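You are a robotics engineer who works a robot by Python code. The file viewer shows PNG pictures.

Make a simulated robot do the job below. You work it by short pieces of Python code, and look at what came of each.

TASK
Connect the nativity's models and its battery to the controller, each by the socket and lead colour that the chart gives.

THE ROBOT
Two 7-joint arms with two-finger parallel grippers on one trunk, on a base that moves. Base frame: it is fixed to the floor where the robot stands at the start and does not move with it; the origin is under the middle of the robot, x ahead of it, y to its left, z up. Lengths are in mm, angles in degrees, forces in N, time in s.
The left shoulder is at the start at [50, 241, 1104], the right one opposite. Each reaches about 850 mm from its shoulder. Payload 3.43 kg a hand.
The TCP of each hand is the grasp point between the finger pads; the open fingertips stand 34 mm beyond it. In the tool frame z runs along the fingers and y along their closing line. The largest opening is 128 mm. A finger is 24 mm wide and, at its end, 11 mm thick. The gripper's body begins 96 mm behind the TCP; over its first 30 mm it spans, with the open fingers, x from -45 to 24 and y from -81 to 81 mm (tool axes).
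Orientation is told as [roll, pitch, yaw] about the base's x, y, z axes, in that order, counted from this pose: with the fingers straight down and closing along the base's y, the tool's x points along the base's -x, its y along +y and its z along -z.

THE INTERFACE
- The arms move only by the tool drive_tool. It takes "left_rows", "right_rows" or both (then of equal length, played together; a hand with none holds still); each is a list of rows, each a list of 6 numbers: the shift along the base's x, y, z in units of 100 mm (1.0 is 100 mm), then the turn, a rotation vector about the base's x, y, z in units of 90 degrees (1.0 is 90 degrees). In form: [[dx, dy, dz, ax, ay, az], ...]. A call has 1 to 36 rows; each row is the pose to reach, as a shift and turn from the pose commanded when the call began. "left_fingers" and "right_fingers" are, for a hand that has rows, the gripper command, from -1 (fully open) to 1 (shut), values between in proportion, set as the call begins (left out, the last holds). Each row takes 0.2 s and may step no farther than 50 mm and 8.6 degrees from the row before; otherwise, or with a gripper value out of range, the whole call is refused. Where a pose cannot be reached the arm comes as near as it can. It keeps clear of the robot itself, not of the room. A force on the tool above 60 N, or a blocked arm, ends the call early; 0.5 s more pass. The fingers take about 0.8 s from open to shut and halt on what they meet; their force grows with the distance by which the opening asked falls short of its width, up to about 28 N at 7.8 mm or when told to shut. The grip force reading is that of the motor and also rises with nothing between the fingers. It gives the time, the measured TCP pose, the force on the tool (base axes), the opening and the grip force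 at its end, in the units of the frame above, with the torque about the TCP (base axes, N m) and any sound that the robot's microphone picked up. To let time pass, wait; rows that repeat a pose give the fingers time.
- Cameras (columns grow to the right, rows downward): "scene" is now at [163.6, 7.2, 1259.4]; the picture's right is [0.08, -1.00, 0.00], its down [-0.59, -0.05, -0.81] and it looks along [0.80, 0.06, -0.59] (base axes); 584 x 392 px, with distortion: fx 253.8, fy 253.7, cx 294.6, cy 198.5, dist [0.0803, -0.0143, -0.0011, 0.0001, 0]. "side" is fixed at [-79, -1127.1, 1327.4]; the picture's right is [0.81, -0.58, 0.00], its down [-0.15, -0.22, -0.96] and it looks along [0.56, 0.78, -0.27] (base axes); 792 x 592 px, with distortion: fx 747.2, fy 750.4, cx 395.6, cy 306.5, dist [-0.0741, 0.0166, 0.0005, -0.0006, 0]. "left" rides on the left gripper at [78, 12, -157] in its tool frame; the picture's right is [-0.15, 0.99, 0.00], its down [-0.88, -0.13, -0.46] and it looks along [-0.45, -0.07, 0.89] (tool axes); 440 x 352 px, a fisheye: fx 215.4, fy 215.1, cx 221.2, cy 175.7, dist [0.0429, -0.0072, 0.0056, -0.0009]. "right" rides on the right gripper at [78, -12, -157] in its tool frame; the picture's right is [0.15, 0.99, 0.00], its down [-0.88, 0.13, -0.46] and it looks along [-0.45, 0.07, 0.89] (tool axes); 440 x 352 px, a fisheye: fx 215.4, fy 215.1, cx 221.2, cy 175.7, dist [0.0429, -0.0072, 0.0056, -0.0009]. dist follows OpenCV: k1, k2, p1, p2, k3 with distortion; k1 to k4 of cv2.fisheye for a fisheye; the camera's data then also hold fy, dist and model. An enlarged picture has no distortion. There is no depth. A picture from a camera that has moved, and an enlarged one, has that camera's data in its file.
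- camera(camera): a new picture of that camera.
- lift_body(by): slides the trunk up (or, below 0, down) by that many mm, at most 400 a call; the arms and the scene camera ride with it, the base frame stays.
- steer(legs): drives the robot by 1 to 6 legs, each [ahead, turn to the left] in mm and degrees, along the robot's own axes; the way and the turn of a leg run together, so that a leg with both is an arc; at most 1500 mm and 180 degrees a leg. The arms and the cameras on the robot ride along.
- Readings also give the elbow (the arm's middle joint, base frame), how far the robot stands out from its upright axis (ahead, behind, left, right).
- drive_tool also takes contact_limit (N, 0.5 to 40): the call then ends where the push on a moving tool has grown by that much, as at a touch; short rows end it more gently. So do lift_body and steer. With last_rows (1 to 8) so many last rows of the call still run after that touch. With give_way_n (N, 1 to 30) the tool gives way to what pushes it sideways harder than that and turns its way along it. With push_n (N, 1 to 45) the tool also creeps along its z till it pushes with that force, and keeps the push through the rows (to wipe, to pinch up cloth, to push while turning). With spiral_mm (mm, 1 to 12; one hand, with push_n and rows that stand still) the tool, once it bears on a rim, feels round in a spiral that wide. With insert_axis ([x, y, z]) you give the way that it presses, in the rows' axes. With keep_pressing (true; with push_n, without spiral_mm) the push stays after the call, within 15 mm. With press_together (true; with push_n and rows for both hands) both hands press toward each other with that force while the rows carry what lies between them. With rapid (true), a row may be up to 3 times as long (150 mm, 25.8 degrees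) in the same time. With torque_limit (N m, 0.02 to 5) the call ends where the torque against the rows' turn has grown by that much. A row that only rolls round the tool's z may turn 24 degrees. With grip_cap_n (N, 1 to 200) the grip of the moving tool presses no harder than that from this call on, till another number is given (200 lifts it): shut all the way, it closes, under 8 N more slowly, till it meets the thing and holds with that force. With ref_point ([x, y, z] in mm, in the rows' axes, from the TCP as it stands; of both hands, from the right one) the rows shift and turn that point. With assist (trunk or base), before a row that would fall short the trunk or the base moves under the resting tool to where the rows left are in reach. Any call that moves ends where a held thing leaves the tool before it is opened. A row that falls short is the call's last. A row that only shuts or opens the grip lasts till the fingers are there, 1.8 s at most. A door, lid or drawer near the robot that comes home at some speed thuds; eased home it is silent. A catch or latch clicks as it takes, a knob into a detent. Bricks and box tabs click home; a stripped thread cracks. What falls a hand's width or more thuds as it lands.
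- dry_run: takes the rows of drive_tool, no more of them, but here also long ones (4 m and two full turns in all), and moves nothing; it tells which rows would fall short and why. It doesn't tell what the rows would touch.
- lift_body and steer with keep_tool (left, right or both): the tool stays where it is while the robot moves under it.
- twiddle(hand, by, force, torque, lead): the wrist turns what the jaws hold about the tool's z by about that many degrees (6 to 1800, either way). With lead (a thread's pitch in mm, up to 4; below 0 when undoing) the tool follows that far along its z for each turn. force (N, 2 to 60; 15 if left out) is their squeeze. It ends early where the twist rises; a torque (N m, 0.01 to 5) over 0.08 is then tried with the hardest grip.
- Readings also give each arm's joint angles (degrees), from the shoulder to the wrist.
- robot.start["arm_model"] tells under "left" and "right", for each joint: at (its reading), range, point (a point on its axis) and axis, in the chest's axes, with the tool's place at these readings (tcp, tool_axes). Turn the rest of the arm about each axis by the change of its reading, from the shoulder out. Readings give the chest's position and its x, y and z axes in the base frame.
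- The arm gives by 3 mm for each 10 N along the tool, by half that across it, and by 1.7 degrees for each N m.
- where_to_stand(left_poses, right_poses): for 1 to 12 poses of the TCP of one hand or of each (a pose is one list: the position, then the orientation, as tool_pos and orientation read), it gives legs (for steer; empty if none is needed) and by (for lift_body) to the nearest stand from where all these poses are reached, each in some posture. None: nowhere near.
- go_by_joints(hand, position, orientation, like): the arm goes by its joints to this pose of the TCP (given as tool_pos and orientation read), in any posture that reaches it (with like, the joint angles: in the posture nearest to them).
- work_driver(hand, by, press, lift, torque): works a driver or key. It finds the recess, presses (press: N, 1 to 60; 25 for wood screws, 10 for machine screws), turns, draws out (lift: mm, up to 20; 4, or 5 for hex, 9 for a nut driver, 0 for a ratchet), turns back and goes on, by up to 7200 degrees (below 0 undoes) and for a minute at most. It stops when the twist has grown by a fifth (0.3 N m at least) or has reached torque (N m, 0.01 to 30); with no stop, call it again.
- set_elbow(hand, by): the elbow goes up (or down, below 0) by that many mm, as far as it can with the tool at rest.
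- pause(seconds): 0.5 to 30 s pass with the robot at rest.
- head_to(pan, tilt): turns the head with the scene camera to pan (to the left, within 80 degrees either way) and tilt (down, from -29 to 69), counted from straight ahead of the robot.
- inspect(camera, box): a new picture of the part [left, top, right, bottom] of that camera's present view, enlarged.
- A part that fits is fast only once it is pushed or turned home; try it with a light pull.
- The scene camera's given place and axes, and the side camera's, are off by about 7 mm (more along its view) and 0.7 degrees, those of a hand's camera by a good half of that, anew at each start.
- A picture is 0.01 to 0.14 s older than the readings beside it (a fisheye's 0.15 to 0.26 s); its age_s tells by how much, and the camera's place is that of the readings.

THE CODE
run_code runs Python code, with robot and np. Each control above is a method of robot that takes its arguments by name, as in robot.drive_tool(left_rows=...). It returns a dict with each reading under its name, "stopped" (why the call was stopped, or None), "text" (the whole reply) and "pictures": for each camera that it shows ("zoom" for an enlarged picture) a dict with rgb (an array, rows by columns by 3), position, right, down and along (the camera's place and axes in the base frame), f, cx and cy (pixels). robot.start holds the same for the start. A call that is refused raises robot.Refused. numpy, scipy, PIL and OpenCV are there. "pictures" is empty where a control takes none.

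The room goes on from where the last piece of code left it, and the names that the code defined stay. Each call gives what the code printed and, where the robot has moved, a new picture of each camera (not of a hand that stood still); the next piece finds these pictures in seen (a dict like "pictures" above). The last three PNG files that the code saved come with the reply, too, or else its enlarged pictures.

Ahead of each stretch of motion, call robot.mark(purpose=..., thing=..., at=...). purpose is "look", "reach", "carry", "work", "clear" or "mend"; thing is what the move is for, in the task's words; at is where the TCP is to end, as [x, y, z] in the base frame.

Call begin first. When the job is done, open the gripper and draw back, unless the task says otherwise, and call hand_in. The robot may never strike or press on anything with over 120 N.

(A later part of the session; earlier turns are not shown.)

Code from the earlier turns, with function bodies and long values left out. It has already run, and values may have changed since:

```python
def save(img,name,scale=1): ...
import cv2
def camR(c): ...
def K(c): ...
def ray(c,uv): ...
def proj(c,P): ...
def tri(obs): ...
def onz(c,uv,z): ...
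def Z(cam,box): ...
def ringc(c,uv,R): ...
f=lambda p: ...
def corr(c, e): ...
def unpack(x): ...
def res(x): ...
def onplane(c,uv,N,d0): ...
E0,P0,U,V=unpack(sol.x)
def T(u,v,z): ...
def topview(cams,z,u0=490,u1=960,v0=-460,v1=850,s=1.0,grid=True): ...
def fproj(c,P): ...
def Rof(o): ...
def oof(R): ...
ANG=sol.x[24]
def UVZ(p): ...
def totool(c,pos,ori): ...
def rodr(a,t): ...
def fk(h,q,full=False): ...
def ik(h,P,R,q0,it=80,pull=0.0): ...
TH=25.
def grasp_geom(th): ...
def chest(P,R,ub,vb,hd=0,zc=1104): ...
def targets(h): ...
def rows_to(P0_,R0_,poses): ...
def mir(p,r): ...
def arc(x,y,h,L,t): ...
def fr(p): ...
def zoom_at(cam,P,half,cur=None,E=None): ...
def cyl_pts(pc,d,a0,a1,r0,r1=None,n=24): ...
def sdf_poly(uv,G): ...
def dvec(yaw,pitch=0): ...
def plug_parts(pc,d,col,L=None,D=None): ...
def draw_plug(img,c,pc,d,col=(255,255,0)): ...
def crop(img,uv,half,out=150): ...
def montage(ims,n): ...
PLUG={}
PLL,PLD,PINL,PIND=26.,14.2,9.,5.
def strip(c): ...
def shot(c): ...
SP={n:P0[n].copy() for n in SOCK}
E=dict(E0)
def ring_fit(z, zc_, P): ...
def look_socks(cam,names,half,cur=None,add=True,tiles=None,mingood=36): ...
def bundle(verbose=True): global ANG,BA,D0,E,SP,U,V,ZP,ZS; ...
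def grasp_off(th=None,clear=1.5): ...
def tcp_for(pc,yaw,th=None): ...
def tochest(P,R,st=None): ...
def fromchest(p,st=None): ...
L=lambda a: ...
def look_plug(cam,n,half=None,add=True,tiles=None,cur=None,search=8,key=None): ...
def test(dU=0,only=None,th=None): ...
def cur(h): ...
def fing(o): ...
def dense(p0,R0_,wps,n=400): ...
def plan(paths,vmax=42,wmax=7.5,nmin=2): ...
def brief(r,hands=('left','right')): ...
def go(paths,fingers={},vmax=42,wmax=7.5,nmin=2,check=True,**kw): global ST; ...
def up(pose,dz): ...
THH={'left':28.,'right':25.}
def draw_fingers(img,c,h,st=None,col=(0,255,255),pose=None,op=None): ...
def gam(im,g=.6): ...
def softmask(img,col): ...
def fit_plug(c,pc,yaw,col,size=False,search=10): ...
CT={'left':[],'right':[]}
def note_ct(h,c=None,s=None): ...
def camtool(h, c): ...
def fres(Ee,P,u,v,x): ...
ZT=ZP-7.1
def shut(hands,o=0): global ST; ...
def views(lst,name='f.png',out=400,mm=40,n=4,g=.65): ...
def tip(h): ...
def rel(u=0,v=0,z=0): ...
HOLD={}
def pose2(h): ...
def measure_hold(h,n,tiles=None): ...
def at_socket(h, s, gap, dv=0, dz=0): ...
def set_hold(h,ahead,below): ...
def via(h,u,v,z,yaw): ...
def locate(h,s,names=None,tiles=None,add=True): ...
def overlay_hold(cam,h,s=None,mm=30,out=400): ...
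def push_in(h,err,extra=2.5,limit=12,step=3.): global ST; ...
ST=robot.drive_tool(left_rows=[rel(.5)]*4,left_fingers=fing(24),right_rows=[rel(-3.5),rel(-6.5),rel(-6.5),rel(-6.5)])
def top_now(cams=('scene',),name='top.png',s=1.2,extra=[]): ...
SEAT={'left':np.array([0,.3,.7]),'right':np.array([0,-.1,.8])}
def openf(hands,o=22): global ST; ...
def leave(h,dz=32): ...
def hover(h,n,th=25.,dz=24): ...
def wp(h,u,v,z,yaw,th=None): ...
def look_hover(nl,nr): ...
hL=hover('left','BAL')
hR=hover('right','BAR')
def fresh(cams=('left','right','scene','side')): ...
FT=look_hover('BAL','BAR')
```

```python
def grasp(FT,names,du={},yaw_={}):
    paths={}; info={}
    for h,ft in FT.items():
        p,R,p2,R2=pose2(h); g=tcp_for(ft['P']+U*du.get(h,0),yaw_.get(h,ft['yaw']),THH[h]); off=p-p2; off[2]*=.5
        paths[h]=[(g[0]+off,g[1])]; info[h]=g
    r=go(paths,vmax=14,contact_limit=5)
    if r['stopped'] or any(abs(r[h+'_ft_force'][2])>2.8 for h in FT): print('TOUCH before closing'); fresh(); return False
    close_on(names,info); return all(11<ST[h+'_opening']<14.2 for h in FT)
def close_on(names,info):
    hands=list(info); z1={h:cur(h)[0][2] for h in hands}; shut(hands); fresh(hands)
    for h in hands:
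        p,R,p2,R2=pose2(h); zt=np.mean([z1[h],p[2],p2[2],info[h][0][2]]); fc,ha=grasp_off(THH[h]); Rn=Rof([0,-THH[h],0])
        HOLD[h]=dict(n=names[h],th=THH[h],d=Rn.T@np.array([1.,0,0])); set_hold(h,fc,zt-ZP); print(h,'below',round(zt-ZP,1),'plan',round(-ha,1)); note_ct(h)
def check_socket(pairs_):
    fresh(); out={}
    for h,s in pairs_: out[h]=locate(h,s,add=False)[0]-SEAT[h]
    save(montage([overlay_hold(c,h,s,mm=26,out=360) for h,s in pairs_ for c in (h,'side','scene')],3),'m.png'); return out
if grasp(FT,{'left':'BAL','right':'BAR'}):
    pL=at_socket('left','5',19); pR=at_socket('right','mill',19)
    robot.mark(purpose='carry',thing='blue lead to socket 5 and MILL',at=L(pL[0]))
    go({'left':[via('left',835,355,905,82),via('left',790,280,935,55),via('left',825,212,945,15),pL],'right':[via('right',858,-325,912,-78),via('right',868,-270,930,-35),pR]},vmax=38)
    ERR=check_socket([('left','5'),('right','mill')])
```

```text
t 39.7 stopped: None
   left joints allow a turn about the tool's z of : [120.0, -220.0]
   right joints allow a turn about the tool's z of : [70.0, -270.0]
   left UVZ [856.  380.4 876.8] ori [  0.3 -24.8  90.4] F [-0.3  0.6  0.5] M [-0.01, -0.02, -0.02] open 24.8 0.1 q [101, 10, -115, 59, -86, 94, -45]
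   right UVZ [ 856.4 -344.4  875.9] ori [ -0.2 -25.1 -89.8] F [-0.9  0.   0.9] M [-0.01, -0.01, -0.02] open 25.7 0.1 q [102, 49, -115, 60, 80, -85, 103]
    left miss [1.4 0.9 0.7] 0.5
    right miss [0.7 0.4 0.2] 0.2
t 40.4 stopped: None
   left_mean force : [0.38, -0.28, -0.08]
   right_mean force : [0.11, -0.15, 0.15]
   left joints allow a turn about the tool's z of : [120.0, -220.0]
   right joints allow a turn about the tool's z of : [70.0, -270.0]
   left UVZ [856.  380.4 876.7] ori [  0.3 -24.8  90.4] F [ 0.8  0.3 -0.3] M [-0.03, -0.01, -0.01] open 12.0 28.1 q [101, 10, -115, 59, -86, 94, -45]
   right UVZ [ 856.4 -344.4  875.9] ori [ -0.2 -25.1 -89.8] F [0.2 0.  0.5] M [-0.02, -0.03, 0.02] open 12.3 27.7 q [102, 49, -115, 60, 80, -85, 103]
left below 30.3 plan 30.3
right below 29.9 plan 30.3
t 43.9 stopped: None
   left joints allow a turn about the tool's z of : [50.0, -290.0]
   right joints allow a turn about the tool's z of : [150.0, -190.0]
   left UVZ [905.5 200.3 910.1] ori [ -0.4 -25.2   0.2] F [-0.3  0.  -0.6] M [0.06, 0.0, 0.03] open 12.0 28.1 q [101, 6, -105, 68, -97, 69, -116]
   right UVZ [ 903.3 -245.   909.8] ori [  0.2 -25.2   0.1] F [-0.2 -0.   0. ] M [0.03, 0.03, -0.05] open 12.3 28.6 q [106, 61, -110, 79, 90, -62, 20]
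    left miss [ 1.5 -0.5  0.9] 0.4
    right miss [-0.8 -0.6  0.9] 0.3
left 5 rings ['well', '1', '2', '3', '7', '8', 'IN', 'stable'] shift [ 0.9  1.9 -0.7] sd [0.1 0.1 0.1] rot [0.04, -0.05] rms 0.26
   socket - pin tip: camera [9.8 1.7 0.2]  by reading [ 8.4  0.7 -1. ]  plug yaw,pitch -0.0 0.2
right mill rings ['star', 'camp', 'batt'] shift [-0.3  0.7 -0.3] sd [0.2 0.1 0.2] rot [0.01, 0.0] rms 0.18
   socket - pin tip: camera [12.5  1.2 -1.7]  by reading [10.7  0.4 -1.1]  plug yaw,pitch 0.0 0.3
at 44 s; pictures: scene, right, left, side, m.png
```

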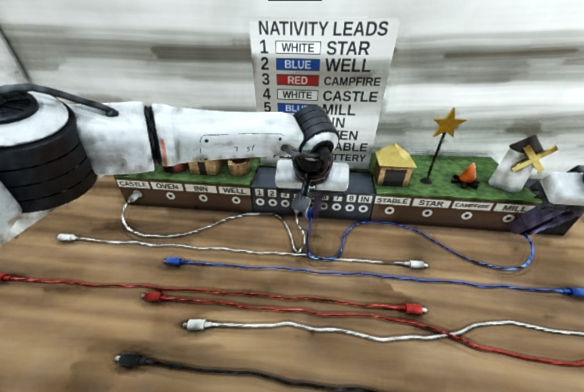

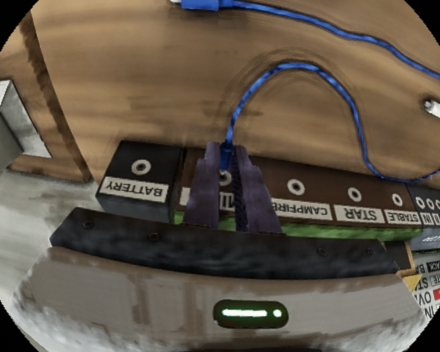

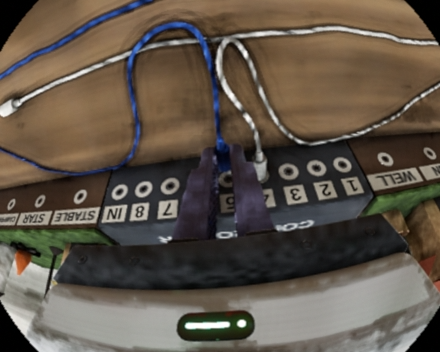

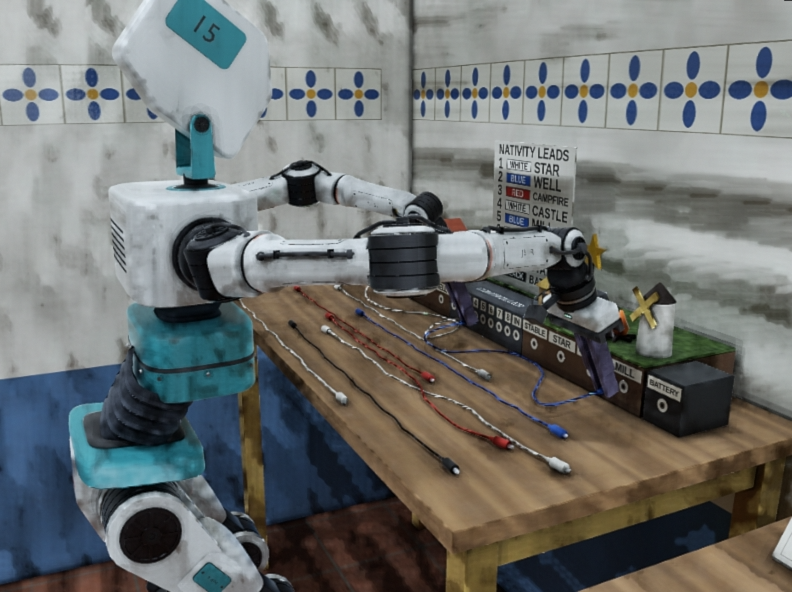

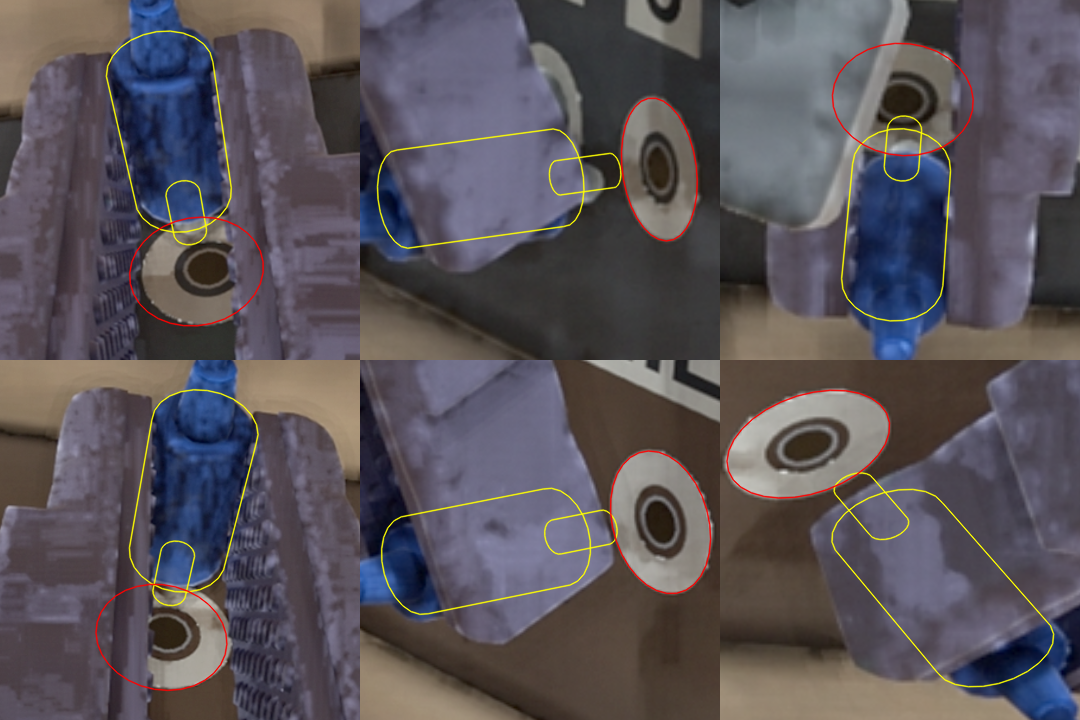

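```python
def ovl(cam,h,s=None,mm=24,out=520,draw=True):
    p,R,p2,R2=pose2(h); H=HOLD[h]
    if cam==h: p,R=p2,R2
    else: p=(p+p2)/2
    pc=p+R@H['loc']; c=corr(seen[cam],E[cam]); Pt=pc+U*3; half=max(c['rgb'].shape[1]/12,1.4*mm*c['f']/np.linalg.norm(Pt-c['position']))
    z=zoom_at(cam,Pt,half,seen,E); zc_=corr(z,E[cam]); ppm=zc_['f']/((Pt-zc_['position'])@zc_['along']); uv=proj(zc_,Pt); k=out/(2*mm*ppm)
    raw_=crop(gam(z['rgb'],.55),uv,mm*ppm,out); c2=strip(zc_); c2['f']=zc_['f']*k; c2['cx']=(zc_['cx']-uv[0])*k+out/2; c2['cy']=(zc_['cy']-uv[1])*k+out/2
    im=raw_.copy(); draw_plug(im,c2,pc,R@H['d']); draw_fingers(im,c2,h,pose=(p,R))
    return raw_,im,c2
OV={c:ovl(c,'left') for c in ('left','side','scene')}
save(montage([OV[c][0] for c in OV]+[OV[c][1] for c in OV],3),'m.png')
```

```text
at 44 s; pictures: m.png
```

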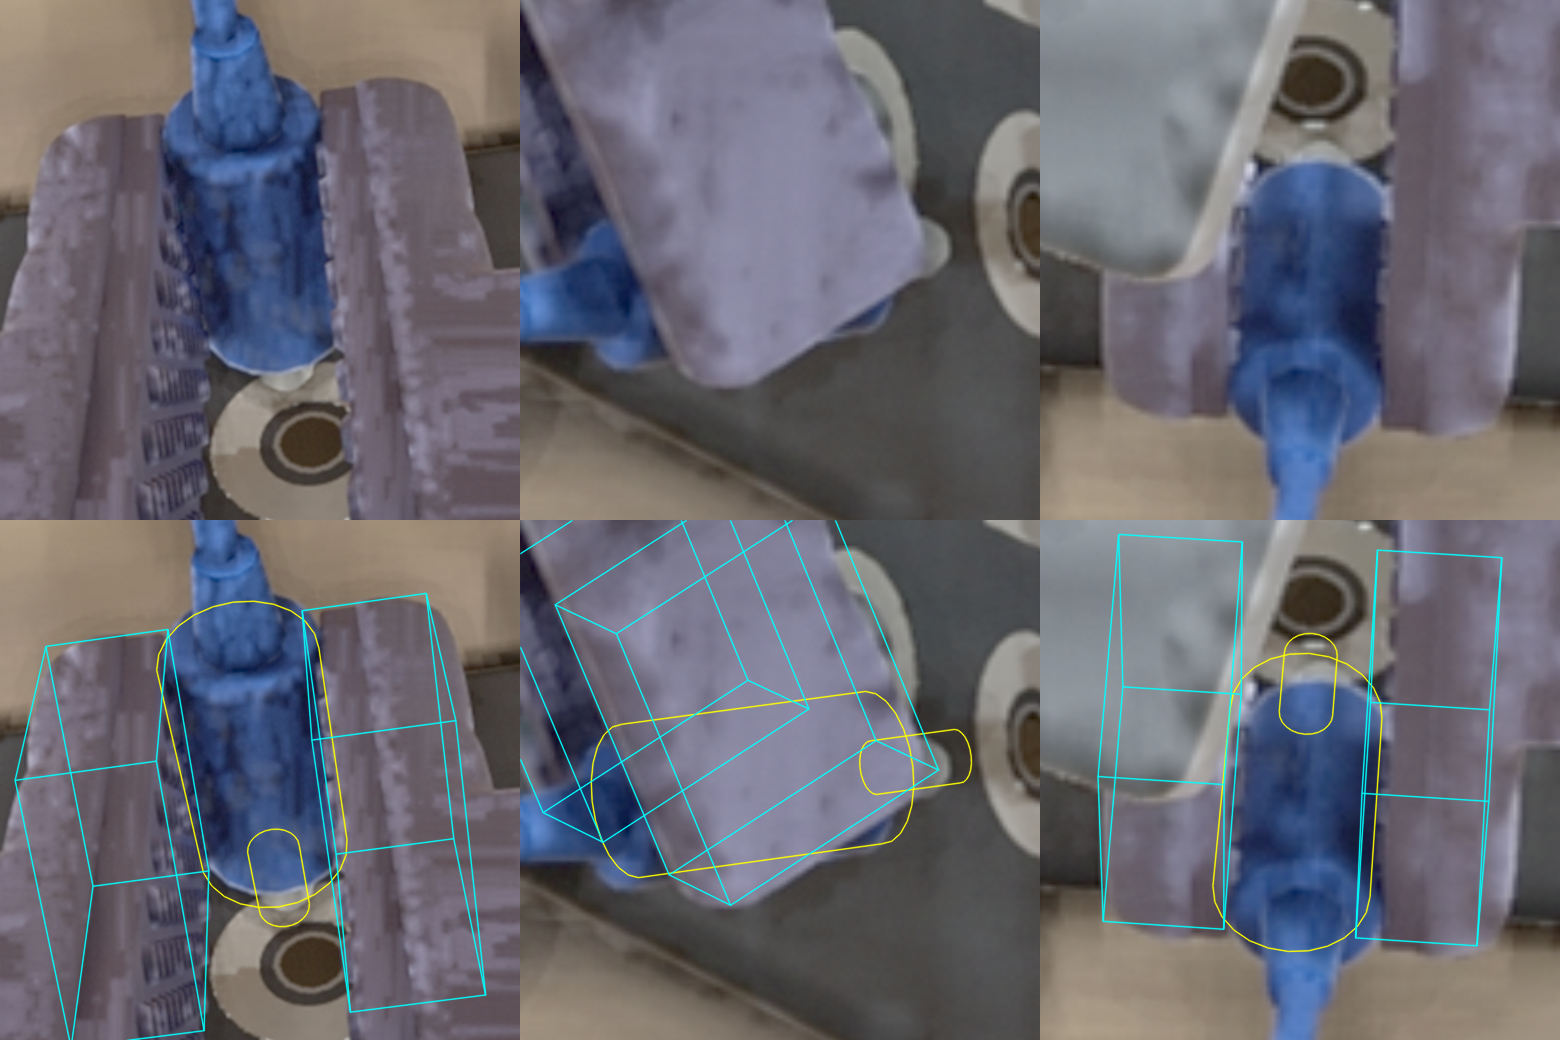

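```python
def insert(h,err,over=5.,limit=19):
    global ST
    du=err[0]+10+over; d=[min(4.,err[0]-5),err[0]-2,err[0]+2]; 
    while d[-1]<du-.5: d.append(min(du,d[-1]+3.5))
    d[-1]=du
    rows=[rel(x,err[1]*min(1,(i+1)*.7),err[2]*min(1,(i+1)*.7)) for i,x in enumerate(d)]
    p0=cur(h)[0]; ST=robot.drive_tool(**{h+'_rows':rows},contact_limit=limit); brief(ST,[h]); mv=UVZ(cur(h)[0]-p0); print('   moved',mv,'of',round(du,1))
    snap='snap' in str(ST.get('heard',''))
    if not snap and not ST['stopped'] and mv[0]>err[0]+2.5:
        ST=robot.drive_tool(**{h+'_rows':[rel(1.5),rel(3)]},contact_limit=10); brief(ST,[h]); print('   moved',UVZ(cur(h)[0]-p0)); snap='snap' in str(ST.get('heard',''))
    return snap
def pull(hands,want=3.5):
    global ST
    rows={}; p0={h:cur(h)[0] for h in hands}
    for h in hands:
        F=np.array(ST[h+'_ft_force'])@U; b=max(0,-F)/2.2+want/2.2; rows[h+'_rows']=[rel(-b*.6),rel(-b),rel(-b)]
    ST=robot.drive_tool(**rows); brief(ST,hands)
    for h in hands: print('   ',h,'gave',UVZ(cur(h)[0]-p0[h]))
def plug_both(sl,sr,el,er,col):
    robot.mark(purpose='work',thing=f'{col} plug into {sl}',at=L(at_socket('left',sl,0)[0]))
    if not insert('left',el): print('NO SNAP left'); return False
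    robot.mark(purpose='work',thing=f'{col} plug into {sr}',at=L(at_socket('right',sr,0)[0]))
    if not insert('right',er): print('NO SNAP right'); return False
    robot.mark(purpose='work',thing=f'light pull on both {col} plugs',at=L(cur('right')[0]))
    pull(['left','right']); return True
ok=plug_both('5','mill',[10.8,1.4,.2],[13.3,1.2,-2.1],'blue')
check_socket([('left','5'),('right','mill')])
```

```text
t 45.6 stopped: None
   left joints allow a turn about the tool's z of : [50.0, -300.0]
   heard : snap
   left UVZ [926.6 201.6 908.6] ori [  0.4 -24.4   0. ] F [-8.6  2.8  0.5] M [0.06, 0.23, 0.06] open 12.0 28.2 q [100, 2, -104, 59, -95, 70, -122]
   moved [21.1  1.3 -1.5] of 25.8
t 47.4 stopped: None
   right joints allow a turn about the tool's z of : [150.0, -180.0]
   heard : snap
   right UVZ [ 925.5 -244.8  908.8] ori [  0.1 -24.3  -0.1] F [-12.2   0.6   1.3] M [0.02, 0.38, 0.02] open 12.3 27.9 q [104, 56, -109, 70, 93, -62, 16]
   moved [23.   0.2 -2.9] of 28.3
t 48.0 stopped: None
   left joints allow a turn about the tool's z of : [50.0, -290.0]
   right joints allow a turn about the tool's z of : [150.0, -190.0]
   left UVZ [926.6 201.7 908.3] ori [  0.2 -25.   -0.1] F [-3.4  1.  -0.4] M [0.08, 0.06, 0.02] open 12.0 28.2 q [100, 3, -104, 60, -96, 69, -121]
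   right UVZ [ 925.1 -244.1  909.4] ori [  0.  -25.4  -0.1] F [ 2.4 -1.4 -1.3] M [-0.08, -0.05, -0.03] open 12.3 27.3 q [104, 57, -109, 72, 92, -61, 18]
    left gave [-0.1  0.1 -0.2]
    right gave [-0.4  0.6  0.6]
left 5 rings ['well', '1', '2', '3', '7', '8', 'IN', 'stable'] shift [ 0.8  1.2 -0.2] sd [0.1 0.1 0.1] rot [0.01, -0.02] rms 0.24
   socket - pin tip: camera [-10.9   0.5   0.4]  by reading [-12.6  -1.    0.9]  plug yaw,pitch 0.1 -0.1
right mill rings ['star', 'camp', 'batt'] shift [1.8 0.1 0.6] sd [0.2 0.1 0.2] rot [0.02, -0.09] rms 0.35
   socket - pin tip: camera [-9.6 -0.4 -0. ]  by reading [-11.2  -0.2  -0.8]  plug yaw,pitch -0.2 0.4
at 48 s; pictures: scene, right, left, side, m.png
```

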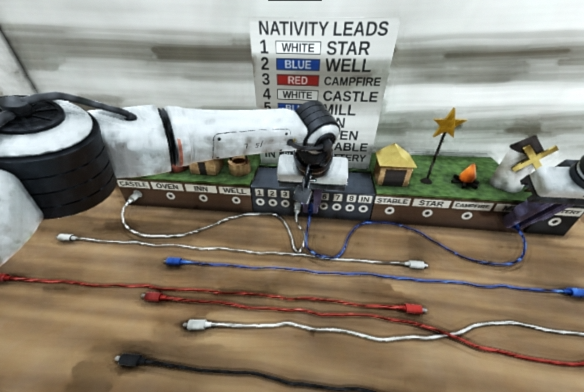

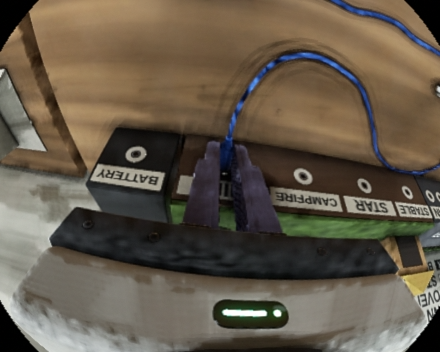

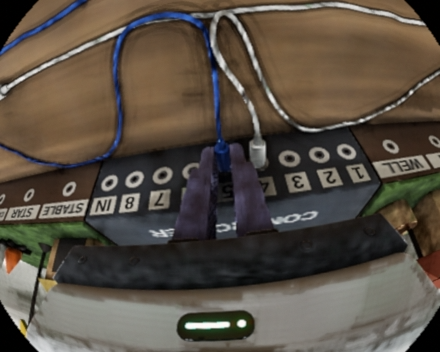

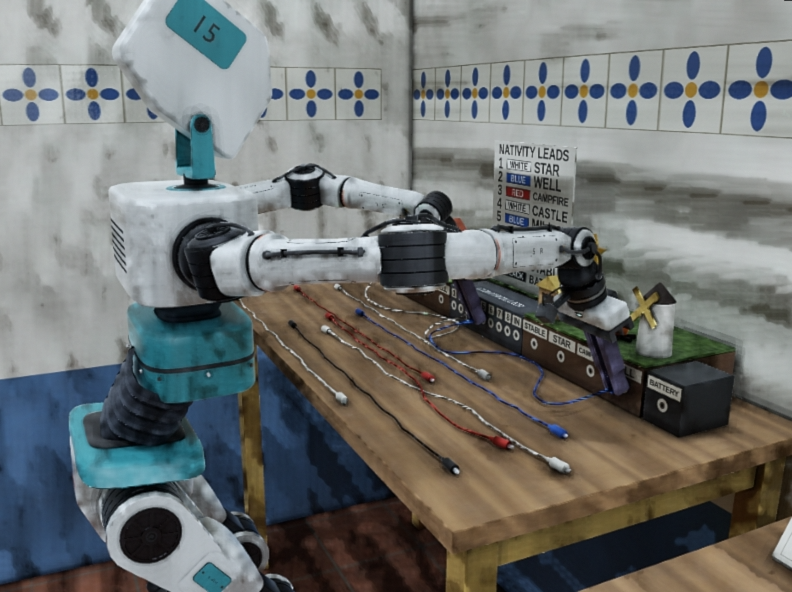

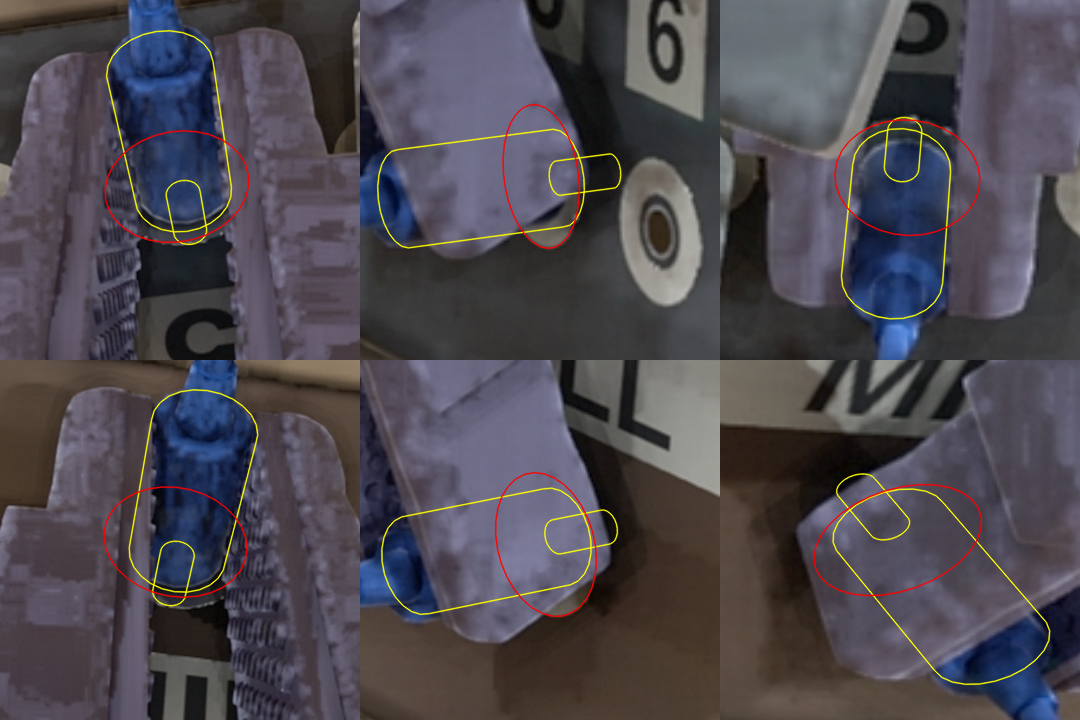

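```python
p0=cur('left')[0]
ST=robot.drive_tool(left_rows=[rel(-2),rel(-3),rel(-3)],right_rows=[rel(.3)]*3,right_fingers=fing(24)); brief(ST); print(UVZ(cur('left')[0]-p0))
def grasp_off(th=None,clear=1.5):
    hc,ff=grasp_geom(TH if th is None else th); return ff+4.5-PLL/2, hc-clear+7.1
for th in (27,29,31,33,35):
    g=tcp_for(PLUG['BBR']['P'],PLUG['BBR']['yaw'],th); k=tcp_for(SP['2']-U*7,ANG,th)
    seq=[up(g,30),g,up(g,60),wp('right',740,100,950,-45,th),(k[0]-U*30,k[1]),k]
    rowsL=rows_to(*cur('left'),[wp('left',820,700,930,80)]*6)
    print(th,robot.dry_run(right_rows=rows_to(*cur('right'),seq),left_rows=rowsL)['text'][:150])
```

```text
t 48.7 stopped: None
   left joints allow a turn about the tool's z of : [50.0, -290.0]
   right joints allow a turn about the tool's z of : [150.0, -190.0]
   left UVZ [926.9 201.7 909.9] ori [ -0.1 -25.5  -0.1] F [ 4.2 -1.7 -0.4] M [-0.03, -0.11, -0.03] open 12.0 28.3 q [100, 3, -105, 62, -96, 69, -121]
   right UVZ [ 925.1 -243.2  909.8] ori [ -0.1 -24.9  -0.1] F [ 0.2 -0.2  0.5] M [0.0, -0.02, 0.01] open 24.2 0.0 q [104, 57, -109, 72, 92, -62, 18]
[ 0.3 -0.   1.6]
27 right hand would fall short: row 6 (row 6: the arm would meet the robot's body; short by 6.0 mm and 0.0 degrees; no clear posture reaches the last pos
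29 every row is in reach
31 every row is in reach
33 every row is in reach
35 every row is in reach
at 49 s; pictures: scene, right, side
```

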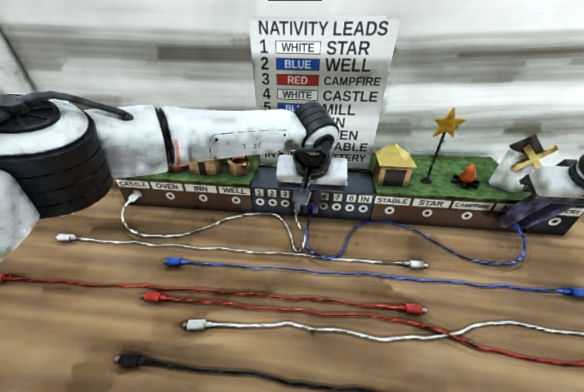

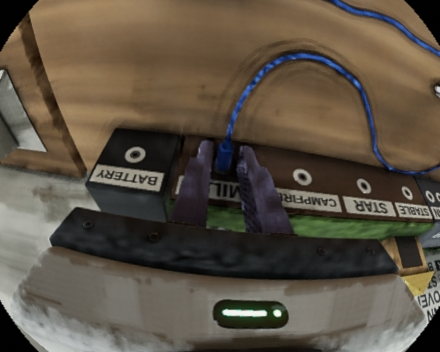

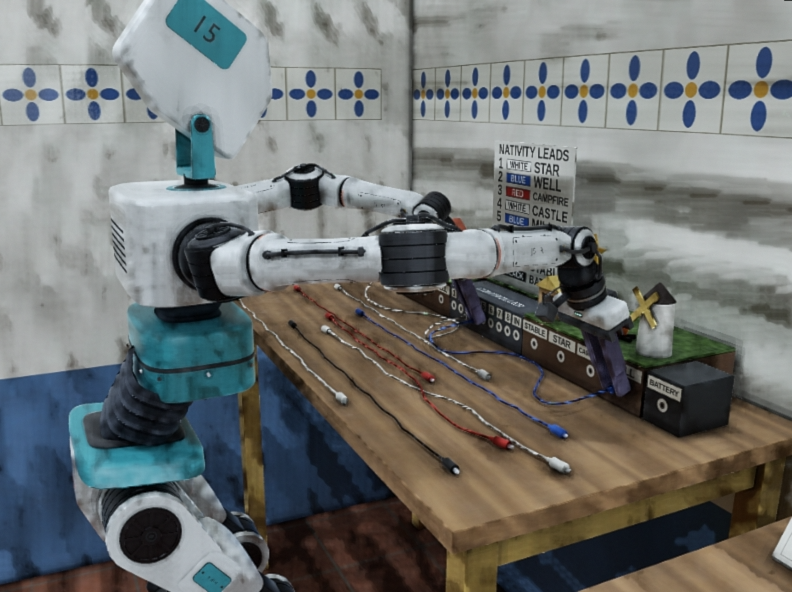

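```python
def grasp_off(th=None,clear=1.3):
    th=TH if th is None else th; hc,ff=grasp_geom(th); return ff+(4.5 if th<27 else 3.8)-PLL/2, hc-clear+7.1
robot.mark(purpose='clear',thing='blue lead in socket 5 and MILL',at=L(leave('left')[0]))
openf(['left'],20)
hL=hover('left','BBL',25); hR=hover('right','BBR',31)
robot.mark(purpose='reach',thing='both plugs of the blue lead for WELL and socket 2',at=L(hL[0]))
go({'left':[leave('left'),wp('left',830,350,955,45),hL],'right':[leave('right'),wp('right',845,-255,948,-45),hR]})
fresh(); FT=look_hover('BBL','BBR')
```

```text
t 49.9 stopped: None
   left_mean force : [0.04, 0.06, 0.12]
   right_mean force : [-0.01, 0.0, -0.25]
   left joints allow a turn about the tool's z of : [50.0, -300.0]
   left UVZ [927.  201.7 909.9] ori [ -0.2 -25.5  -0.1] F [ 0.1 -0.2  0.6] M [0.02, 0.02, 0.01] open 20.3 0.0 q [100, 3, -105, 61, -96, 69, -121]
t 53.6 stopped: None
   left joints allow a turn about the tool's z of : [130.0, -210.0]
   right joints allow a turn about the tool's z of : [50.0, -290.0]
   left UVZ [770.4 455.  899.5] ori [  0.  -24.2  91.2] F [ 0.8 -0.2  0.1] M [0.03, 0.01, 0.0] open 20.3 0.0 q [109, 32, -115, 92, -88, 95, -35]
   right UVZ [ 791.3 -266.2  898.5] ori [  0.3 -31.3 -88.5] F [ 0.8  0.1 -0.4] M [-0.02, -0.01, 0.03] open 24.2 0.0 q [106, 56, -114, 92, 73, -97, 125]
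    left miss [-4.5  0.6 -0.9] 0.8
    right miss [ 0.1 -1.4 -1.3] 0.4
left BBL [774.9 470.9 846.3] d [ 0.3 -0.2  0. ] yaw 91.3 err 0.18
right BBR [ 793.1 -282.7  846.3] d [1.3 0.7 0. ] yaw -88.9 err 0.18
at 54 s; pictures: scene, right, left, side, m.png
```

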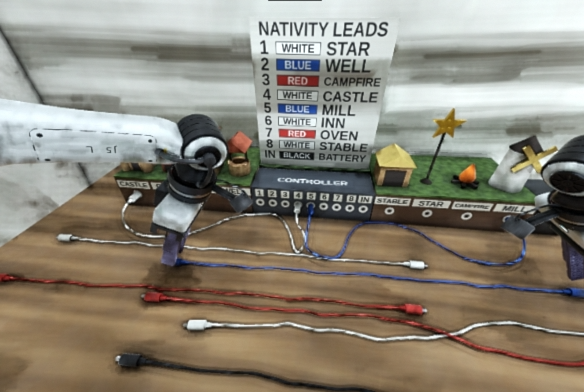

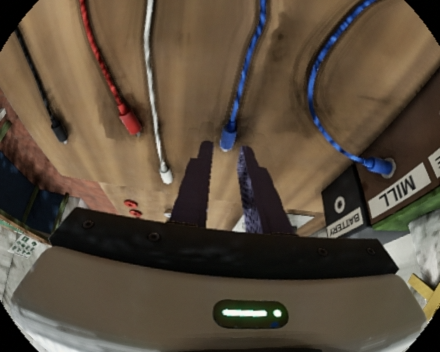

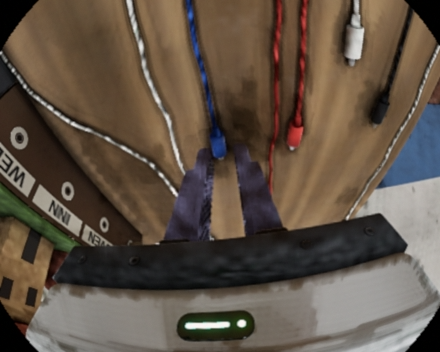

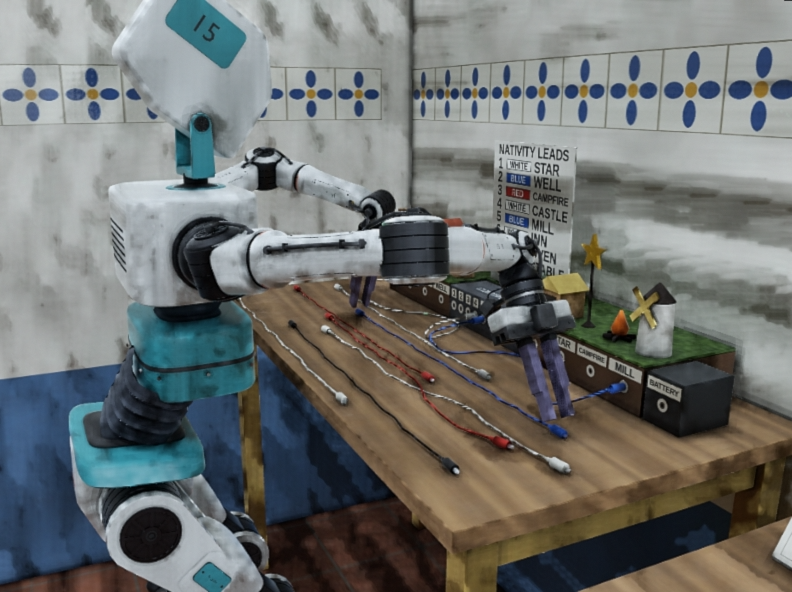

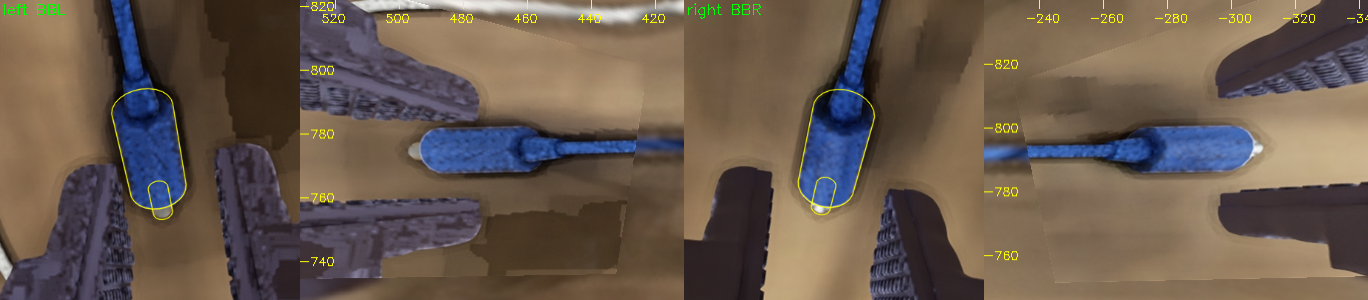

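```python
def grasp(FT,names,du={},yaw_={},fingers={}):
    paths={}; info={}
    for h,ft in FT.items():
        p,R,p2,R2=pose2(h); g=tcp_for(ft['P']+U*du.get(h,0),yaw_.get(h,ft['yaw']),THH[h]); off=p-p2; off[2]*=.5
        paths[h]=[(g[0]+off+[0,0,13],g[1]),(g[0]+off,g[1])]; info[h]=g
    global INFO; INFO=info
    r=go(paths,fingers,vmax=12,contact_limit=5)
    if r['stopped'] or any(abs(r[h+'_ft_force'][2])>2.8 for h in FT): print('TOUCH before closing'); fresh(); return False
    close_on(names,info); return all(11<ST[h+'_opening']<14.2 for h in FT)
if grasp(FT,{'left':'BBL','right':'BBR'}):
    pL=at_socket('left','well',19)
    robot.mark(purpose='carry',thing='blue lead to WELL and socket 2',at=L(pL[0]))
    go({'left':[via('left',785,445,912,80),via('left',835,405,938,30),pL],'right':[via('right',793,-240,925,-86),via('right',800,-80,975,-70),via('right',820,110,960,-40)]},vmax=38)
    ERR=check_socket([('left','well')])
```

```text
t 55.1 stopped: None
   left joints allow a turn about the tool's z of : [130.0, -200.0]
   right joints allow a turn about the tool's z of : [50.0, -300.0]
   left UVZ [773.6 455.  875.9] ori [  0.2 -25.3  91.1] F [0.3 1.2 0.3] M [0.02, -0.04, -0.02] open 20.4 0.2 q [106, 31, -116, 91, -90, 94, -34]
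   right UVZ [ 793.2 -264.8  875.5] ori [ -0.1 -31.1 -88.9] F [ 0.5 -0.5  0.7] M [-0.01, 0.02, 0.05] open 24.2 0.0 q [103, 55, -114, 91, 72, -95, 126]
    left miss [-0.7 -0.9 -0.2] 0.4
    right miss [0.2 0.6 0. ] 0.1
t 55.8 stopped: None
   left_mean force : [0.24, 0.07, 0.45]
   right_mean force : [0.12, -0.05, 0.25]
   left joints allow a turn about the tool's z of : [130.0, -200.0]
   right joints allow a turn about the tool's z of : [50.0, -300.0]
   left UVZ [773.7 454.9 875.9] ori [  0.2 -25.3  91.1] F [ 0.3 -0.5  0.7] M [-0.02, 0.01, -0.01] open 12.2 27.8 q [106, 31, -116, 91, -90, 94, -34]
   right UVZ [ 793.1 -264.9  875.4] ori [ -0.1 -31.1 -88.9] F [0.3 0.2 0.1] M [0.02, 0.0, -0.03] open 12.7 27.8 q [103, 55, -114, 91, 72, -95, 126]
left below 29.4 plan 30.1
right below 29.0 plan 29.5
t 59.3 stopped: None
   left joints allow a turn about the tool's z of : [40.0, -300.0]
   right joints allow a turn about the tool's z of : [60.0, -280.0]
   left UVZ [904.8 391.1 909. ] ori [  0.2 -25.1   0.2] F [-0.2 -0.  -0.9] M [0.03, 0.01, 0.03] open 12.1 28.2 q [104, 34, -108, 84, -97, 65, -128]
   right UVZ [820.5 112.4 962.1] ori [ -0.3 -30.6 -39.7] F [-0.7  0.1  0.2] M [0.01, -0.01, -0.02] open 12.7 28.3 q [110, 12, -104, 89, 82, -95, 116]
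    left miss [1.7 0.2 0.6] 0.4
    right miss [0.5 2.4 2.1] 0.5
left well rings ['oven', 'inn', '1', '2', '3'] shift [ 0.   1.4 -0.2] sd [0.1 0.1 0.1] rot [0.02, 0.0] rms 0.21
   socket - pin tip: camera [9.  0.8 1.1]  by reading [ 8.2 -0.5 -0.7]  plug yaw,pitch 0.3 0.0
at 59 s; pictures: scene, right, left, side, m.png
```

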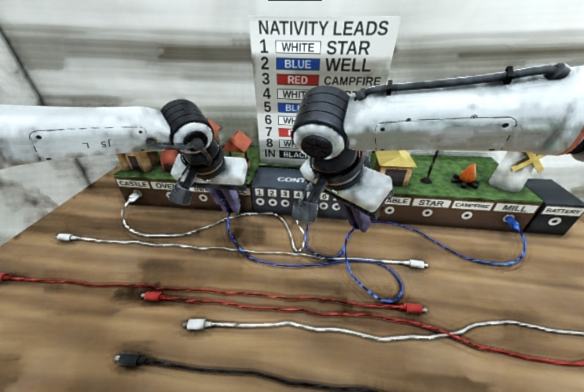

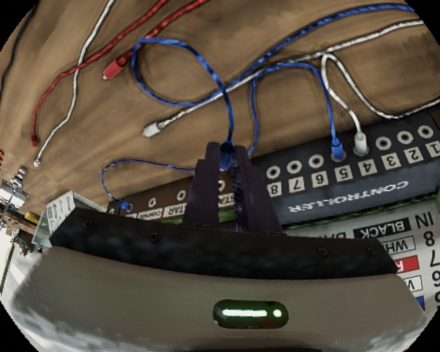

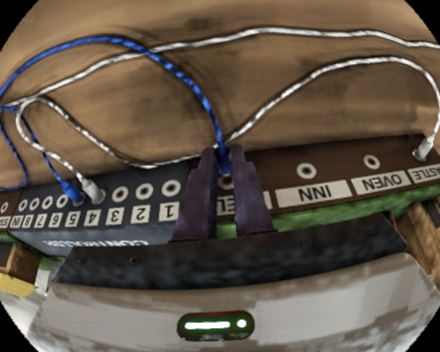

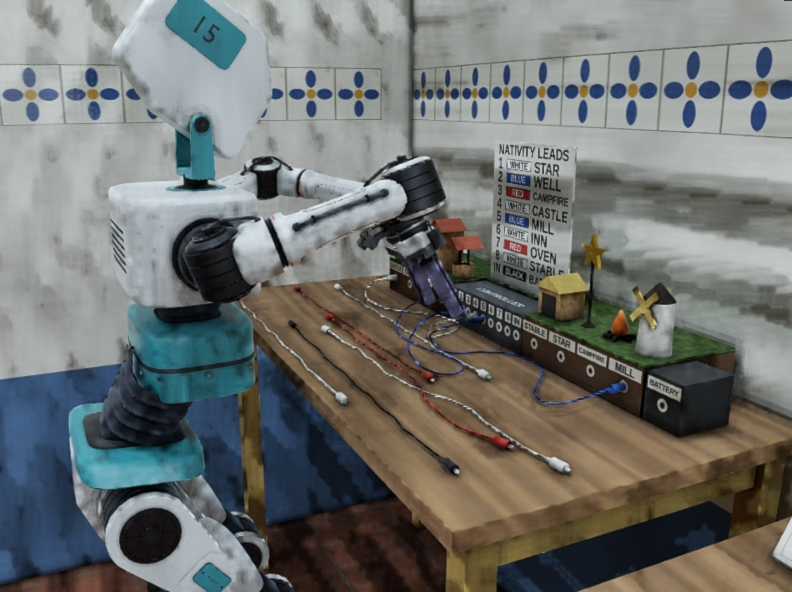

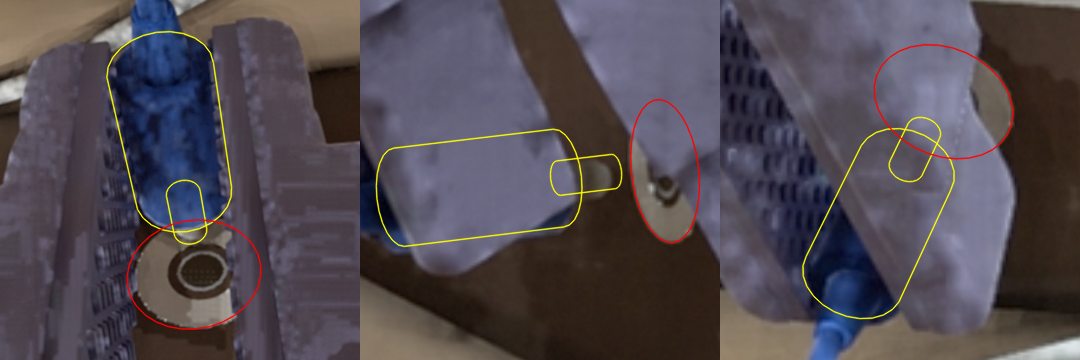

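```python
def pull(hands,want=3.5,F0={}):
    global ST
    p0={h:cur(h)[0] for h in hands}; todo=list(hands)
    for it in range(3):
        rows={}
        for h in todo:
            F=np.array(ST[h+'_ft_force'])@U
            if it==0: F=min(F,F0.get(h,F)); b=max(0,-F)/2.0+want/2.0
            else: b=(want+.5-F)/2.6
            rows[h+'_rows']=[rel(-b*.6),rel(-b),rel(-b)]
        ST=robot.drive_tool(**rows); brief(ST,todo)
        todo=[h for h in todo if np.array(ST[h+'_ft_force'])@U<1.8 and (cur(h)[0]-p0[h])@U>-2.5]
        if not todo: break
    res={h:(round(float(np.array(ST[h+'_ft_force'])@U),1),round(float((cur(h)[0]-p0[h])@U),1)) for h in hands}; print('   pull N, gave mm',res)
    return all(f>1.2 and g>-2.5 for f,g in res.values())
def plug_one(h,s,e,col):
    robot.mark(purpose='work',thing=f'{col} plug into {s}, then a light pull',at=L(at_socket(h,s,0)[0]))
    if not insert(h,e): print('NO SNAP'); return False
    return pull([h])
def plug_both(sl,sr,el,er,col):
    robot.mark(purpose='work',thing=f'{col} plug into {sl}',at=L(at_socket('left',sl,0)[0]))
    if not insert('left',el): print('NO SNAP left'); return False
    F=np.array(ST['left_ft_force'])@U
    robot.mark(purpose='work',thing=f'{col} plug into {sr}',at=L(at_socket('right',sr,0)[0]))
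    if not insert('right',er): print('NO SNAP right'); return False
    robot.mark(purpose='work',thing=f'light pull on both {col} plugs',at=L(cur('right')[0]))
    return pull(['left','right'],F0={'left':F})
ok=plug_one('left','well',[9.7,.5,.6],'blue'); print(ok)
if ok:
    robot.mark(purpose='clear',thing='blue plug in WELL',at=L(leave('left')[0])); openf(['left'],24)
    hL=hover('left','WBL',25); pR=at_socket('right','2',19)
    robot.mark(purpose='carry',thing='blue plug to socket 2, while the left hand goes on to the next white lead',at=L(pR[0]))
    go({'left':[leave('left'),wp('left',860,560,955,40),up(hL,20),hL],'right':[via('right',825,200,962,-25),via('right',850,280,945,-6),pR]},vmax=38)
    ERR=check_socket([('right','2')])
```

```text
t 61.3 stopped: None
   left joints allow a turn about the tool's z of : [30.0, -310.0]
   heard : snap
   left UVZ [923.9 392.8 908.9] ori [  0.1 -24.2   0.2] F [-9.9 -0.6 -0.7] M [-0.0, 0.28, -0.01] open 12.5 28.1 q [104, 31, -108, 77, -94, 64, -133]
   moved [19.1  1.6 -0.1] of 24.7
t 62.2 stopped: None
   left joints allow a turn about the tool's z of : [40.0, -300.0]
   left UVZ [923.3 392.9 908.4] ori [  0.  -25.1   0. ] F [ 1.5  0.4 -1.9] M [-0.01, 0.02, -0.02] open 12.5 28.3 q [104, 31, -109, 78, -95, 64, -132]
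t 63.0 stopped: None
   left joints allow a turn about the tool's z of : [40.0, -300.0]
   left UVZ [923.  391.5 908.8] ori [ -0.1 -25.3   0.1] F [ 4.4 -1.2 -2. ] M [-0.05, -0.07, -0.02] open 12.5 27.9 q [104, 32, -109, 79, -95, 63, -132]
   pull N, gave mm {'left': (4.4, -0.9)}
True
t 64.3 stopped: None
   left_mean force : [0.15, 0.11, -0.28]
   right_mean force : [0.22, 0.07, 0.12]
   left joints allow a turn about the tool's z of : [40.0, -300.0]
   left UVZ [923.  391.4 908.8] ori [ -0.1 -25.3   0.1] F [ 0.5 -0.  -0.3] M [0.0, 0.0, 0.01] open 23.8 0.1 q [104, 31, -109, 78, -95, 63, -132]
t 67.9 stopped: None
   left joints allow a turn about the tool's z of : [90.0, -250.0]
   right joints allow a turn about the tool's z of : [100.0, -240.0]
   left UVZ [816.1 719.5 901.5] ori [ -0.1 -24.9  89.9] F [-0.9  0.5  0.5] M [-0.03, -0.01, 0.03] open 23.8 0.0 q [107, 51, -118, 68, -99, 86, -76]
   right UVZ [899.7 296.  906.4] ori [  0.  -31.1  -0.1] F [-0.1 -0.  -0.4] M [-0.01, -0.01, 0.01] open 12.7 28.3 q [98, -12, -104, 54, 76, -71, 72]
    left miss [-3.1  3.   1.1] 0.1
    right miss [-1.5 -0.8 -1.5] 0.1
right 2 rings ['inn', '6', '7', '8'] shift [0.9 0.2 0.3] sd [0.1 0.2 0.1] rot [-0.02, 0.04] rms 0.15
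   socket - pin tip: camera [11.7  2.5  1.3]  by reading [11.4  0.9  1.5]  plug yaw,pitch -0.1 0.2
at 68 s; pictures: scene, right, left, side, m.png
```

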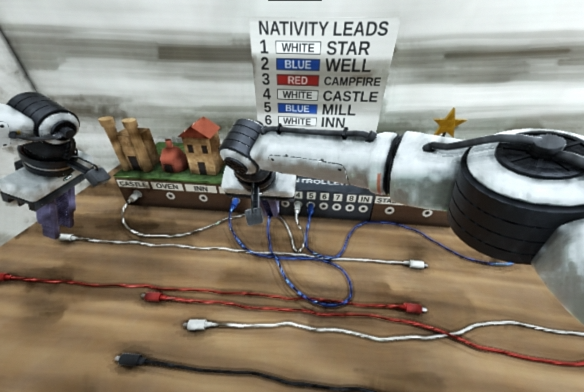

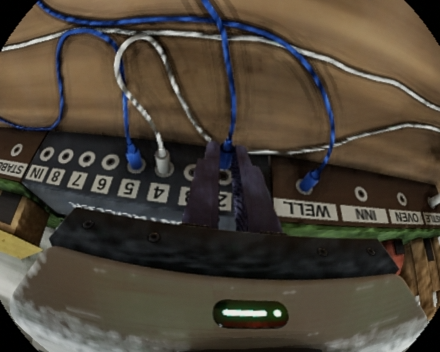

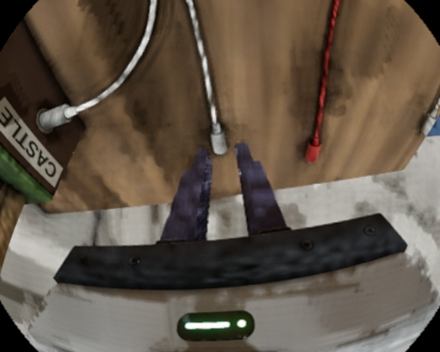

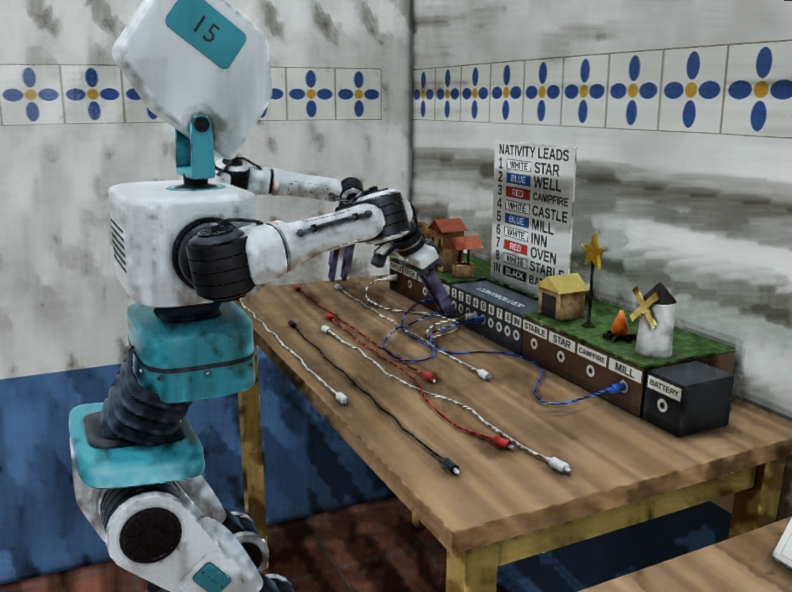

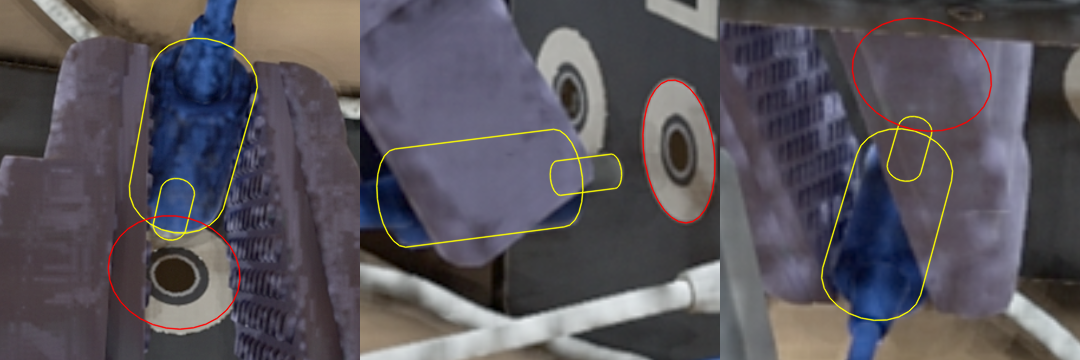

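```python
ok=plug_one('right','2',[11.9,2.3,1.0],'blue'); print(ok)
fresh(); top_now(('scene','side'))
```

```text
t 69.7 stopped: None
   right joints allow a turn about the tool's z of : [110.0, -230.0]
   heard : snap
   right UVZ [922.  297.5 908.7] ori [ -0.2 -30.3  -0.1] F [-12.   -1.3   0.5] M [-0.07, 0.27, -0.06] open 12.7 27.6 q [96, -16, -102, 41, 78, -70, 64]
   moved [22.3  1.5  2.3] of 26.9
t 70.3 stopped: None
   right joints allow a turn about the tool's z of : [110.0, -240.0]
   right UVZ [920.4 297.3 907. ] ori [  0.2 -31.2  -0.4] F [ 1.  -1.8  0.1] M [0.01, 0.01, -0.02] open 12.7 28.1 q [96, -15, -103, 44, 76, -70, 66]
t 71.1 stopped: None
   right joints allow a turn about the tool's z of : [110.0, -240.0]
   right UVZ [920.2 297.3 906.8] ori [  0.1 -31.6  -0.4] F [ 5.7 -0.7  0.3] M [-0.01, -0.11, 0.0] open 12.7 28.4 q [97, -15, -103, 45, 76, -70, 67]
   pull N, gave mm {'right': (5.7, -1.9)}
True
at 71 s; pictures: scene, right, side, top.png
```

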